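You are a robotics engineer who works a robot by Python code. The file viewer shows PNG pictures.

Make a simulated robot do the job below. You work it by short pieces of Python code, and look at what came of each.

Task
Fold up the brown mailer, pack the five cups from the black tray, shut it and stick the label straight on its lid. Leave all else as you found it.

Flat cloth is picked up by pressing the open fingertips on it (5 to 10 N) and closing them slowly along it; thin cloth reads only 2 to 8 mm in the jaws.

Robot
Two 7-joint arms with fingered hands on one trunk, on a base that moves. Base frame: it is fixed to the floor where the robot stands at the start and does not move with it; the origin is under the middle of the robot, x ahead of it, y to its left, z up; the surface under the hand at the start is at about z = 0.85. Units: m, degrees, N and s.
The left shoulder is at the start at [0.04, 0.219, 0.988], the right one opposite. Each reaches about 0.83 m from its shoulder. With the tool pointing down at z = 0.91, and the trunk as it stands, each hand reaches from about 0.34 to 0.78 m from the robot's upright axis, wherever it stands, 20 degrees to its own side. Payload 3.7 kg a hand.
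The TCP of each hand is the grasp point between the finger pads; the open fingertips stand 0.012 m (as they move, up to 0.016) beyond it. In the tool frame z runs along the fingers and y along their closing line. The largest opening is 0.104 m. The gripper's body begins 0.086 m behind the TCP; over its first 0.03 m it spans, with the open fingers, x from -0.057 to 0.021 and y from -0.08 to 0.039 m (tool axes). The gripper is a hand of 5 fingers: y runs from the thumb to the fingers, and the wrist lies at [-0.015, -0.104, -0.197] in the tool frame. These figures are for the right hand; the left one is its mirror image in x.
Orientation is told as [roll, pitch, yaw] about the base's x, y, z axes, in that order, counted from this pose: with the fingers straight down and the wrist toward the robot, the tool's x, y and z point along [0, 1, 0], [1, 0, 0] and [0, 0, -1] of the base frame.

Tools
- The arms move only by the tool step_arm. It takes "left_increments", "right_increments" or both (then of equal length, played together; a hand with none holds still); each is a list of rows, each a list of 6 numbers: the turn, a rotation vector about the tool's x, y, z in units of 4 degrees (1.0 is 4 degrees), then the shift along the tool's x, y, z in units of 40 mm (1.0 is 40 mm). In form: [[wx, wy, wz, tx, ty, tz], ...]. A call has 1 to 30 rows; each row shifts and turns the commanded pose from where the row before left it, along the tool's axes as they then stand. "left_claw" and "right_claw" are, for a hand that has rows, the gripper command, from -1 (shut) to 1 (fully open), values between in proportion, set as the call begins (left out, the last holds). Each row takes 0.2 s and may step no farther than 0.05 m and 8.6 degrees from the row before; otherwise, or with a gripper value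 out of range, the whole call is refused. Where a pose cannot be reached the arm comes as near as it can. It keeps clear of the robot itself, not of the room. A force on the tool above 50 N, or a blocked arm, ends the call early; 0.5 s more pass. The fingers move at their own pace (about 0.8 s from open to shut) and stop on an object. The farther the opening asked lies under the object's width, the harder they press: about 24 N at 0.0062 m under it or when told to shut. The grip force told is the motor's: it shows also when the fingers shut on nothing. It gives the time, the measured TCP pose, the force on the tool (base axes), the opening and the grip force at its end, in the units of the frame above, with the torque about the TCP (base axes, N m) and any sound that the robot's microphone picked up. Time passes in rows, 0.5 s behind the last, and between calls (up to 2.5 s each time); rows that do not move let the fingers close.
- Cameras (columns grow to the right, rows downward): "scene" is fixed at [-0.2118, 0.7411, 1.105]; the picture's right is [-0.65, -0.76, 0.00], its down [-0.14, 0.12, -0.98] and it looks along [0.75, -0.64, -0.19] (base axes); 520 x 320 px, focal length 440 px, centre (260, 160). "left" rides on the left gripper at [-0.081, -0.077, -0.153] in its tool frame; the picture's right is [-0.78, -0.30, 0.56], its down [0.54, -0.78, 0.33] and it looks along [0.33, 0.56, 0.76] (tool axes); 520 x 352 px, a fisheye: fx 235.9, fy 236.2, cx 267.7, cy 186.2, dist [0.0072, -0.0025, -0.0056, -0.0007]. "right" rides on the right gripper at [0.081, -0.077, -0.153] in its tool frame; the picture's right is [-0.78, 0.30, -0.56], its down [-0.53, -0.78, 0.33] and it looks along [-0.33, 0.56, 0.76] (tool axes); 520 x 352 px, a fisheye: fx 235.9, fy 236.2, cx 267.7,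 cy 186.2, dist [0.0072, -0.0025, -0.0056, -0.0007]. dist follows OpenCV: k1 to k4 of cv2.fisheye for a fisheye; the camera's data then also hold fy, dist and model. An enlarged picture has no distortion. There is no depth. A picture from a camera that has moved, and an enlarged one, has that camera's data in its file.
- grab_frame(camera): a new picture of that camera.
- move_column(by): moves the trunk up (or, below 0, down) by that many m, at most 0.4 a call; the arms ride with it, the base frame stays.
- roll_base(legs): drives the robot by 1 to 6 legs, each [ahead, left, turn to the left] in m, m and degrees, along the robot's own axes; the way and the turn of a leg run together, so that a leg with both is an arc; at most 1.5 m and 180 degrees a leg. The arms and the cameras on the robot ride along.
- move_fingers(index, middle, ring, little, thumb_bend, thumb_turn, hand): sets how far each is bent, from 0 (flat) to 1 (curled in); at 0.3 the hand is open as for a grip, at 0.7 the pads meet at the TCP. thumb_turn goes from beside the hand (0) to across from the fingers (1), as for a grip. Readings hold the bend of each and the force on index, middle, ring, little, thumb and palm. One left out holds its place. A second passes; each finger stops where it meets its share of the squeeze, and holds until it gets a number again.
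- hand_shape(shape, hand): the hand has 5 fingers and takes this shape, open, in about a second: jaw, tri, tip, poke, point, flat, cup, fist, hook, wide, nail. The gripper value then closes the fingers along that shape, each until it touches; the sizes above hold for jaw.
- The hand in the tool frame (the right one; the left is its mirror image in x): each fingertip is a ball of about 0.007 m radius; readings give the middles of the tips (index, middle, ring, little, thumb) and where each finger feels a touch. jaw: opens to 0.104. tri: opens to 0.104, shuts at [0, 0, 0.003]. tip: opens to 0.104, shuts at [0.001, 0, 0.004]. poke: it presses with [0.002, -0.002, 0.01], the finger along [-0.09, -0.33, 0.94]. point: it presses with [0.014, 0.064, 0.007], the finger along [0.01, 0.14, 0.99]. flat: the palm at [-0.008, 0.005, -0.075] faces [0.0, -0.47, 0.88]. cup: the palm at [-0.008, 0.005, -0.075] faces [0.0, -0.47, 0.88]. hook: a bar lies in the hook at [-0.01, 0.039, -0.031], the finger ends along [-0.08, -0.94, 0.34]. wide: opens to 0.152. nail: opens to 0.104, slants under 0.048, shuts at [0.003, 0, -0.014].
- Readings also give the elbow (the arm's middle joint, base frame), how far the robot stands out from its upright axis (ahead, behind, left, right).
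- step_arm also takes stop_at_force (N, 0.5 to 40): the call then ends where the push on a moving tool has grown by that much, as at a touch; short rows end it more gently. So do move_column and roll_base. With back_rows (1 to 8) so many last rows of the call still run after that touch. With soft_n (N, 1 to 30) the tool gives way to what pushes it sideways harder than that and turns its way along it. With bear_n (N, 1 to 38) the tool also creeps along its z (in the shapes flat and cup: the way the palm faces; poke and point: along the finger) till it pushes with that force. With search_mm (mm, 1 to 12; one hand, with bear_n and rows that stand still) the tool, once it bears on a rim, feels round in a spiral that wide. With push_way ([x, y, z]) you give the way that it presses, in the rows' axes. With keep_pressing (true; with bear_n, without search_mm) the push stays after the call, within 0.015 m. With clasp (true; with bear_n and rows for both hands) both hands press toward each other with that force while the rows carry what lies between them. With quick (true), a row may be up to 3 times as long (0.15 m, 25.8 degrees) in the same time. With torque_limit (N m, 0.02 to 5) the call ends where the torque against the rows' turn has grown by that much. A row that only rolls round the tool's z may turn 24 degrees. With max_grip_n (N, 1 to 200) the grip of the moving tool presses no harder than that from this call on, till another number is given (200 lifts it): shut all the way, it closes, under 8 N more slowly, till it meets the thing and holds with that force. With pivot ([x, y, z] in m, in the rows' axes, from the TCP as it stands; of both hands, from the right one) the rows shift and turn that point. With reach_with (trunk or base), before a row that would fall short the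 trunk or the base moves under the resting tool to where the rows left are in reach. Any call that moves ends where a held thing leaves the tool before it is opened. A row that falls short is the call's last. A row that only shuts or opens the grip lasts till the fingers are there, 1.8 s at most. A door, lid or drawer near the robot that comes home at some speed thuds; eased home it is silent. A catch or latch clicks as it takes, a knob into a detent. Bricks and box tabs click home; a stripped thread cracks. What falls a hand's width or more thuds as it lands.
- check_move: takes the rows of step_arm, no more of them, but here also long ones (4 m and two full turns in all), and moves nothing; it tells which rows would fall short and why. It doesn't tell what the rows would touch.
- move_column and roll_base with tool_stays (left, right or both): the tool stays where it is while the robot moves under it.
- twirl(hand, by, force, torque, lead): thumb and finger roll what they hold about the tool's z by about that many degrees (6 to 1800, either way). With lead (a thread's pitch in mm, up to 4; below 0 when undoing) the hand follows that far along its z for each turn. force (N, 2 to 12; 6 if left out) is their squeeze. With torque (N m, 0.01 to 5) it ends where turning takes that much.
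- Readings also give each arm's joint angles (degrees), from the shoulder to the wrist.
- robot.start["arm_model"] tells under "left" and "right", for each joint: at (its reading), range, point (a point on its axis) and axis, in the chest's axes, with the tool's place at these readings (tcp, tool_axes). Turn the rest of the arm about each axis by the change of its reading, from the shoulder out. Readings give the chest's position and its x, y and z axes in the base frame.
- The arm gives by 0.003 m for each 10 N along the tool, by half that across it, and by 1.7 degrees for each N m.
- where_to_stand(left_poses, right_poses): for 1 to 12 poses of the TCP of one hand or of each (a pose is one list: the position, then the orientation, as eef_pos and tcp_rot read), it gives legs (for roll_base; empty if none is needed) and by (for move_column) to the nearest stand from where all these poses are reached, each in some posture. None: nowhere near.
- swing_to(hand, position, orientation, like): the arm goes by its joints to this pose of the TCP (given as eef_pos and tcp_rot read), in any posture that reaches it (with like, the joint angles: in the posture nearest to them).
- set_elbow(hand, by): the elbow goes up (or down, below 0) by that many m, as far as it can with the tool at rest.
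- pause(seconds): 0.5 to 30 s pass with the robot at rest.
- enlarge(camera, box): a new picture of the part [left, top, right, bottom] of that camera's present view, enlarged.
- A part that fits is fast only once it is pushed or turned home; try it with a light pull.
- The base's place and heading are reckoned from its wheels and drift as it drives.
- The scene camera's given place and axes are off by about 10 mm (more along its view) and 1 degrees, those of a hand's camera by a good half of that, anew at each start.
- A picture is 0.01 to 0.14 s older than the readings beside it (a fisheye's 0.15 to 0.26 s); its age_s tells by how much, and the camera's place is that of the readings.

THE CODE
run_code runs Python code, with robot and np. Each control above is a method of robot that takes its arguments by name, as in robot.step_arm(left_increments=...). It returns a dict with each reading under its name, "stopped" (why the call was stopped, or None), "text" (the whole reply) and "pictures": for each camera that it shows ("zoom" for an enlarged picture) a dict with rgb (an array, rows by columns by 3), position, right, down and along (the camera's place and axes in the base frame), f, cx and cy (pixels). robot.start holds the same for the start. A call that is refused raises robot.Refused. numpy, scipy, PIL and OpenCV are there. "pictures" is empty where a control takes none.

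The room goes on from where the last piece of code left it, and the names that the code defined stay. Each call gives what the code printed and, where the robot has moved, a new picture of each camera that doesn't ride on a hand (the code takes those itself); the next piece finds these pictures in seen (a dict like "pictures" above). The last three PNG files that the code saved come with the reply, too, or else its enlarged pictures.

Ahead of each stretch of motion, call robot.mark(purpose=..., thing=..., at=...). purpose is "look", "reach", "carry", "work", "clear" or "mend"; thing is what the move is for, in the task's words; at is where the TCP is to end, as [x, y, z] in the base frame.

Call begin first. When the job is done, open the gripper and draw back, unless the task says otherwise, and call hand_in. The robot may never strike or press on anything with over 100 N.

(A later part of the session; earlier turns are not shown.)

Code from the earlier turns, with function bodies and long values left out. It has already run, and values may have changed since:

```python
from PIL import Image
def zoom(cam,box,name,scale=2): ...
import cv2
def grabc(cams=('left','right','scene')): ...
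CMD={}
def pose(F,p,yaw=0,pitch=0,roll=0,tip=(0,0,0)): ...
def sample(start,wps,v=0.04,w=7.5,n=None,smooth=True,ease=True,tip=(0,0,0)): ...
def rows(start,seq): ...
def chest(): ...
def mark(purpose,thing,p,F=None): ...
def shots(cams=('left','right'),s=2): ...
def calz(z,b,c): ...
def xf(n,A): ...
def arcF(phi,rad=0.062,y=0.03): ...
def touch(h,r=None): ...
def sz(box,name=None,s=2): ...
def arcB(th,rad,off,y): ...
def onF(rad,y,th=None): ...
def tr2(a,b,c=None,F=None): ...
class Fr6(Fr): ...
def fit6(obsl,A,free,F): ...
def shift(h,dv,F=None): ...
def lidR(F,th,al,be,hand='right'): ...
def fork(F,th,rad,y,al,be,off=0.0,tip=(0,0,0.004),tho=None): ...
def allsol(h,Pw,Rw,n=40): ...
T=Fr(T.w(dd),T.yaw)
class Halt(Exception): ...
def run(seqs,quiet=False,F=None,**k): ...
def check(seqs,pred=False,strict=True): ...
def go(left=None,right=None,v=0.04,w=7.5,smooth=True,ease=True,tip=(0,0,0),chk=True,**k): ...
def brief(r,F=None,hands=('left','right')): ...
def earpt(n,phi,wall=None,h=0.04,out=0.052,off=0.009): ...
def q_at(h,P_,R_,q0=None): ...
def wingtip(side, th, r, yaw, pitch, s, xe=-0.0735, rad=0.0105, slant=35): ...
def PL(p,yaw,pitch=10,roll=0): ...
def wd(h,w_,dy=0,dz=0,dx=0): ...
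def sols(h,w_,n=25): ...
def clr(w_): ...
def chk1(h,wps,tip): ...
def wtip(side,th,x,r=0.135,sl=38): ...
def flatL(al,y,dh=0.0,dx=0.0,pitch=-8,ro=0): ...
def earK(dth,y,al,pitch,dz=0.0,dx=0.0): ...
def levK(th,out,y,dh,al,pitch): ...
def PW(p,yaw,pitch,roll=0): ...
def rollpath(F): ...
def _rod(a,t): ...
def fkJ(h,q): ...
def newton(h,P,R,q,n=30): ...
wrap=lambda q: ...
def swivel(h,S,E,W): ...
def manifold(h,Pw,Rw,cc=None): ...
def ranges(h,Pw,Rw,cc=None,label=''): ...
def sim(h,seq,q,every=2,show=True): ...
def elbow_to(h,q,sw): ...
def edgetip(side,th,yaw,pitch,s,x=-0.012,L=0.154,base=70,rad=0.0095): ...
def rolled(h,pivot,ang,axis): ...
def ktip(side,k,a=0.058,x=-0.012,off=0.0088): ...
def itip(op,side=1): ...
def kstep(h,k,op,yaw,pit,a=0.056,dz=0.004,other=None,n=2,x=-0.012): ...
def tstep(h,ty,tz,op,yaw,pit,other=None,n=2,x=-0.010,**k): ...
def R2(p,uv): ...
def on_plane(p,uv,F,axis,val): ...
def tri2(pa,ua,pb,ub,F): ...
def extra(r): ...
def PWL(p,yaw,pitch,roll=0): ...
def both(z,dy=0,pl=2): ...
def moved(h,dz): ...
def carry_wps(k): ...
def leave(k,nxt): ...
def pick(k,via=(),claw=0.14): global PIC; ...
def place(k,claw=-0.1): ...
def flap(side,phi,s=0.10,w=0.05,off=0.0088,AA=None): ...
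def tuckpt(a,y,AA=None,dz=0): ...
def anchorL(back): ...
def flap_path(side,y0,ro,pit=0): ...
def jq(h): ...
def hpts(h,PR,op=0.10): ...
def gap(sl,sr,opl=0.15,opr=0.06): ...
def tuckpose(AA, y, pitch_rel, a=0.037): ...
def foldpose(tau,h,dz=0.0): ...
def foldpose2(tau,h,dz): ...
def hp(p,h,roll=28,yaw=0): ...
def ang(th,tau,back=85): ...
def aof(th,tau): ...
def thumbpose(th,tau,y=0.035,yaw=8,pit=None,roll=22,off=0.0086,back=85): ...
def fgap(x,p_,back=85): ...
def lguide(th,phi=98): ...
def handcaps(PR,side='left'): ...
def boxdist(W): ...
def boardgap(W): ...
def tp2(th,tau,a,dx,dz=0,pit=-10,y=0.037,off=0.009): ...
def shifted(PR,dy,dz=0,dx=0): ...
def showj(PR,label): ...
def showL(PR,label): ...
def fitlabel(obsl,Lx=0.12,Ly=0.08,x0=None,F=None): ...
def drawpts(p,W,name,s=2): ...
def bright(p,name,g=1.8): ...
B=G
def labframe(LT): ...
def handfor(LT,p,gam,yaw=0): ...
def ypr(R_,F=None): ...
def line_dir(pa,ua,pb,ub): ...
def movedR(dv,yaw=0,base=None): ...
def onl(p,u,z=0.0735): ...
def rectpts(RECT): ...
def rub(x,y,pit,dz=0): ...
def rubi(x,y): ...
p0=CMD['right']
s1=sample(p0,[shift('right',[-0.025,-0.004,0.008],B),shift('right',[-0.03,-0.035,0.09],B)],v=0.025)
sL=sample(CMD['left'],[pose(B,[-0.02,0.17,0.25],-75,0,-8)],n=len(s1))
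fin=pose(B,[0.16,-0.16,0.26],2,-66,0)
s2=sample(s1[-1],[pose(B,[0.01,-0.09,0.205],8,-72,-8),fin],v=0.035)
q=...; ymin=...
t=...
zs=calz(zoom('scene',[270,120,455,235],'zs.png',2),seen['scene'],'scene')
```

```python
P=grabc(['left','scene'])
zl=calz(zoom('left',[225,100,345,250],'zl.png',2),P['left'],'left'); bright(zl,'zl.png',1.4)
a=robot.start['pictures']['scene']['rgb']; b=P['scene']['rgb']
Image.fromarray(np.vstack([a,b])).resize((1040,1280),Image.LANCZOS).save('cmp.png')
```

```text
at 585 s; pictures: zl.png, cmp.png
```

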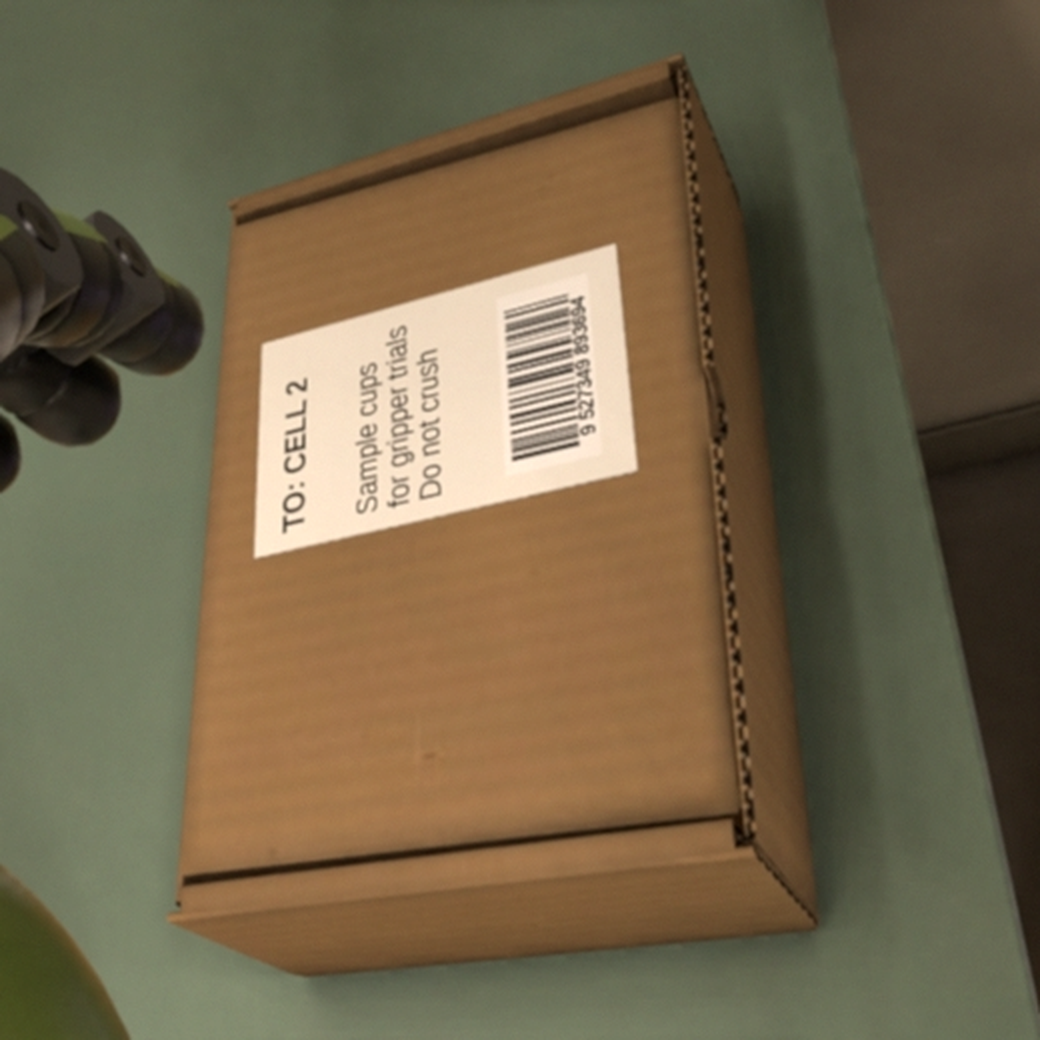

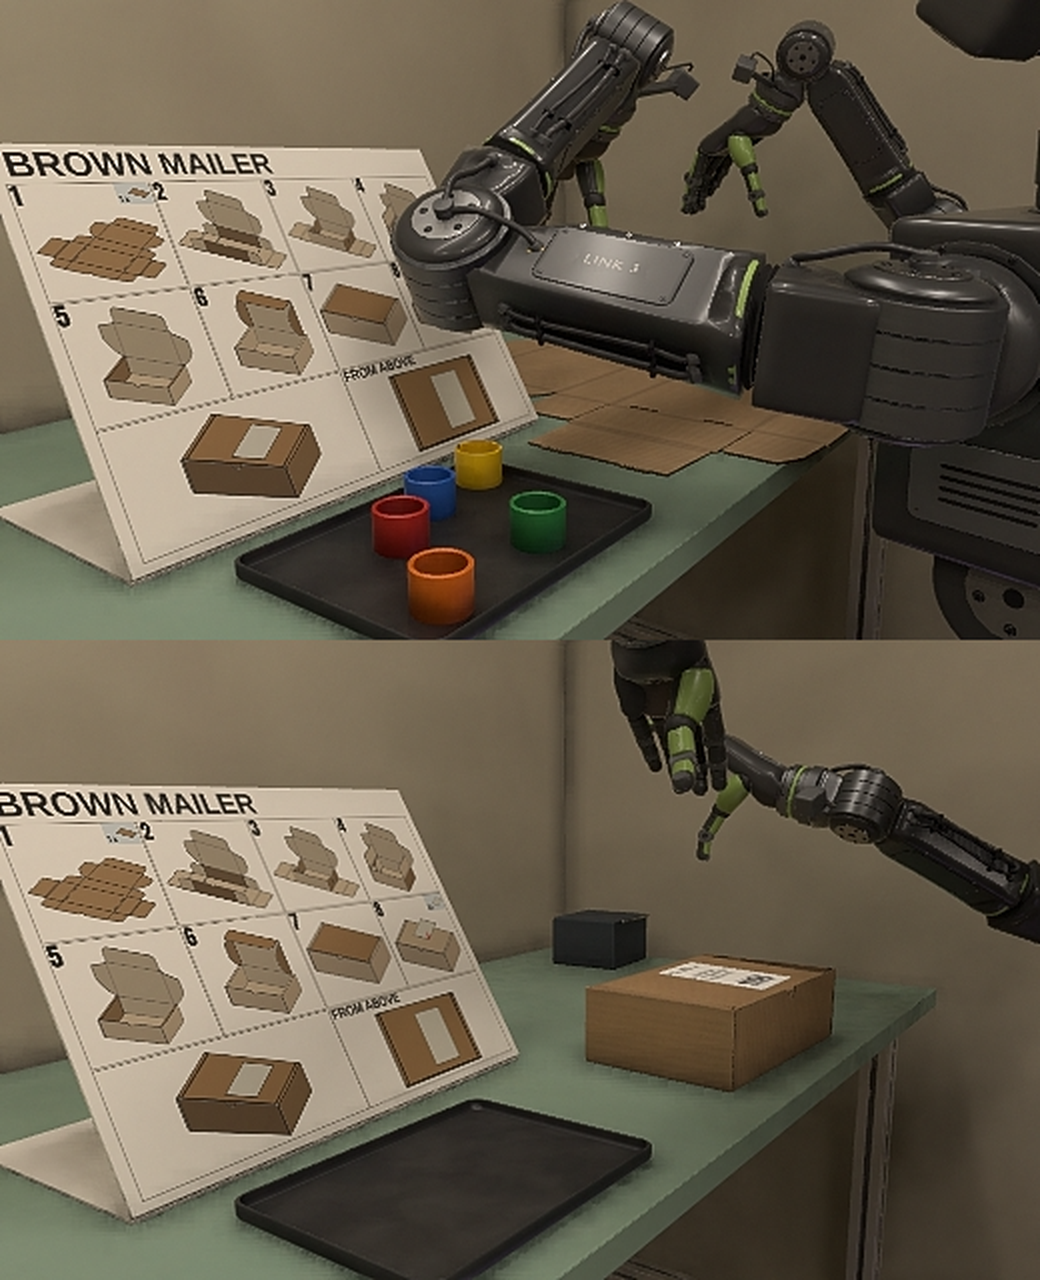

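```python
H_=cv2.getPerspectiveTransform(np.float32([(235,226),(679,96),(738,815),(182,876)]),np.float32([(0.077,-0.111),(-0.077,-0.111),(-0.077,0.111),(0.077,0.111)]))
lb=cv2.perspectiveTransform(np.float32([[(263,344),(615,244),(638,470),(254,558)]]),H_)[0]; print(np.round(lb,4),'centre',lb.mean(0))
for i,j in [(0,1),(3,2)]: v=lb[i]-lb[j]; print('long edge angle %.1f len %.3f'%(np.degrees(np.arctan2(v[1],v[0])),np.linalg.norm(v)))
for i,j in [(3,0),(2,1)]: v=lb[i]-lb[j]; print('short edge angle %.1f len %.3f'%(np.degrees(np.arctan2(-v[0],v[1])),np.linalg.norm(v)))
```

```text
[[ 0.0628 -0.0595]
 [-0.0547 -0.0628]
 [-0.0577  0.0134]
 [ 0.0608  0.0171]] centre [ 0.0028 -0.023 ]
long edge angle 1.6 len 0.118
long edge angle 1.8 len 0.119
short edge angle 1.5 len 0.077
short edge angle 2.2 len 0.076
at 585 s; pictures: none, as the robot has not moved
```

Request:
hand_in()

```text
Handed in.
```

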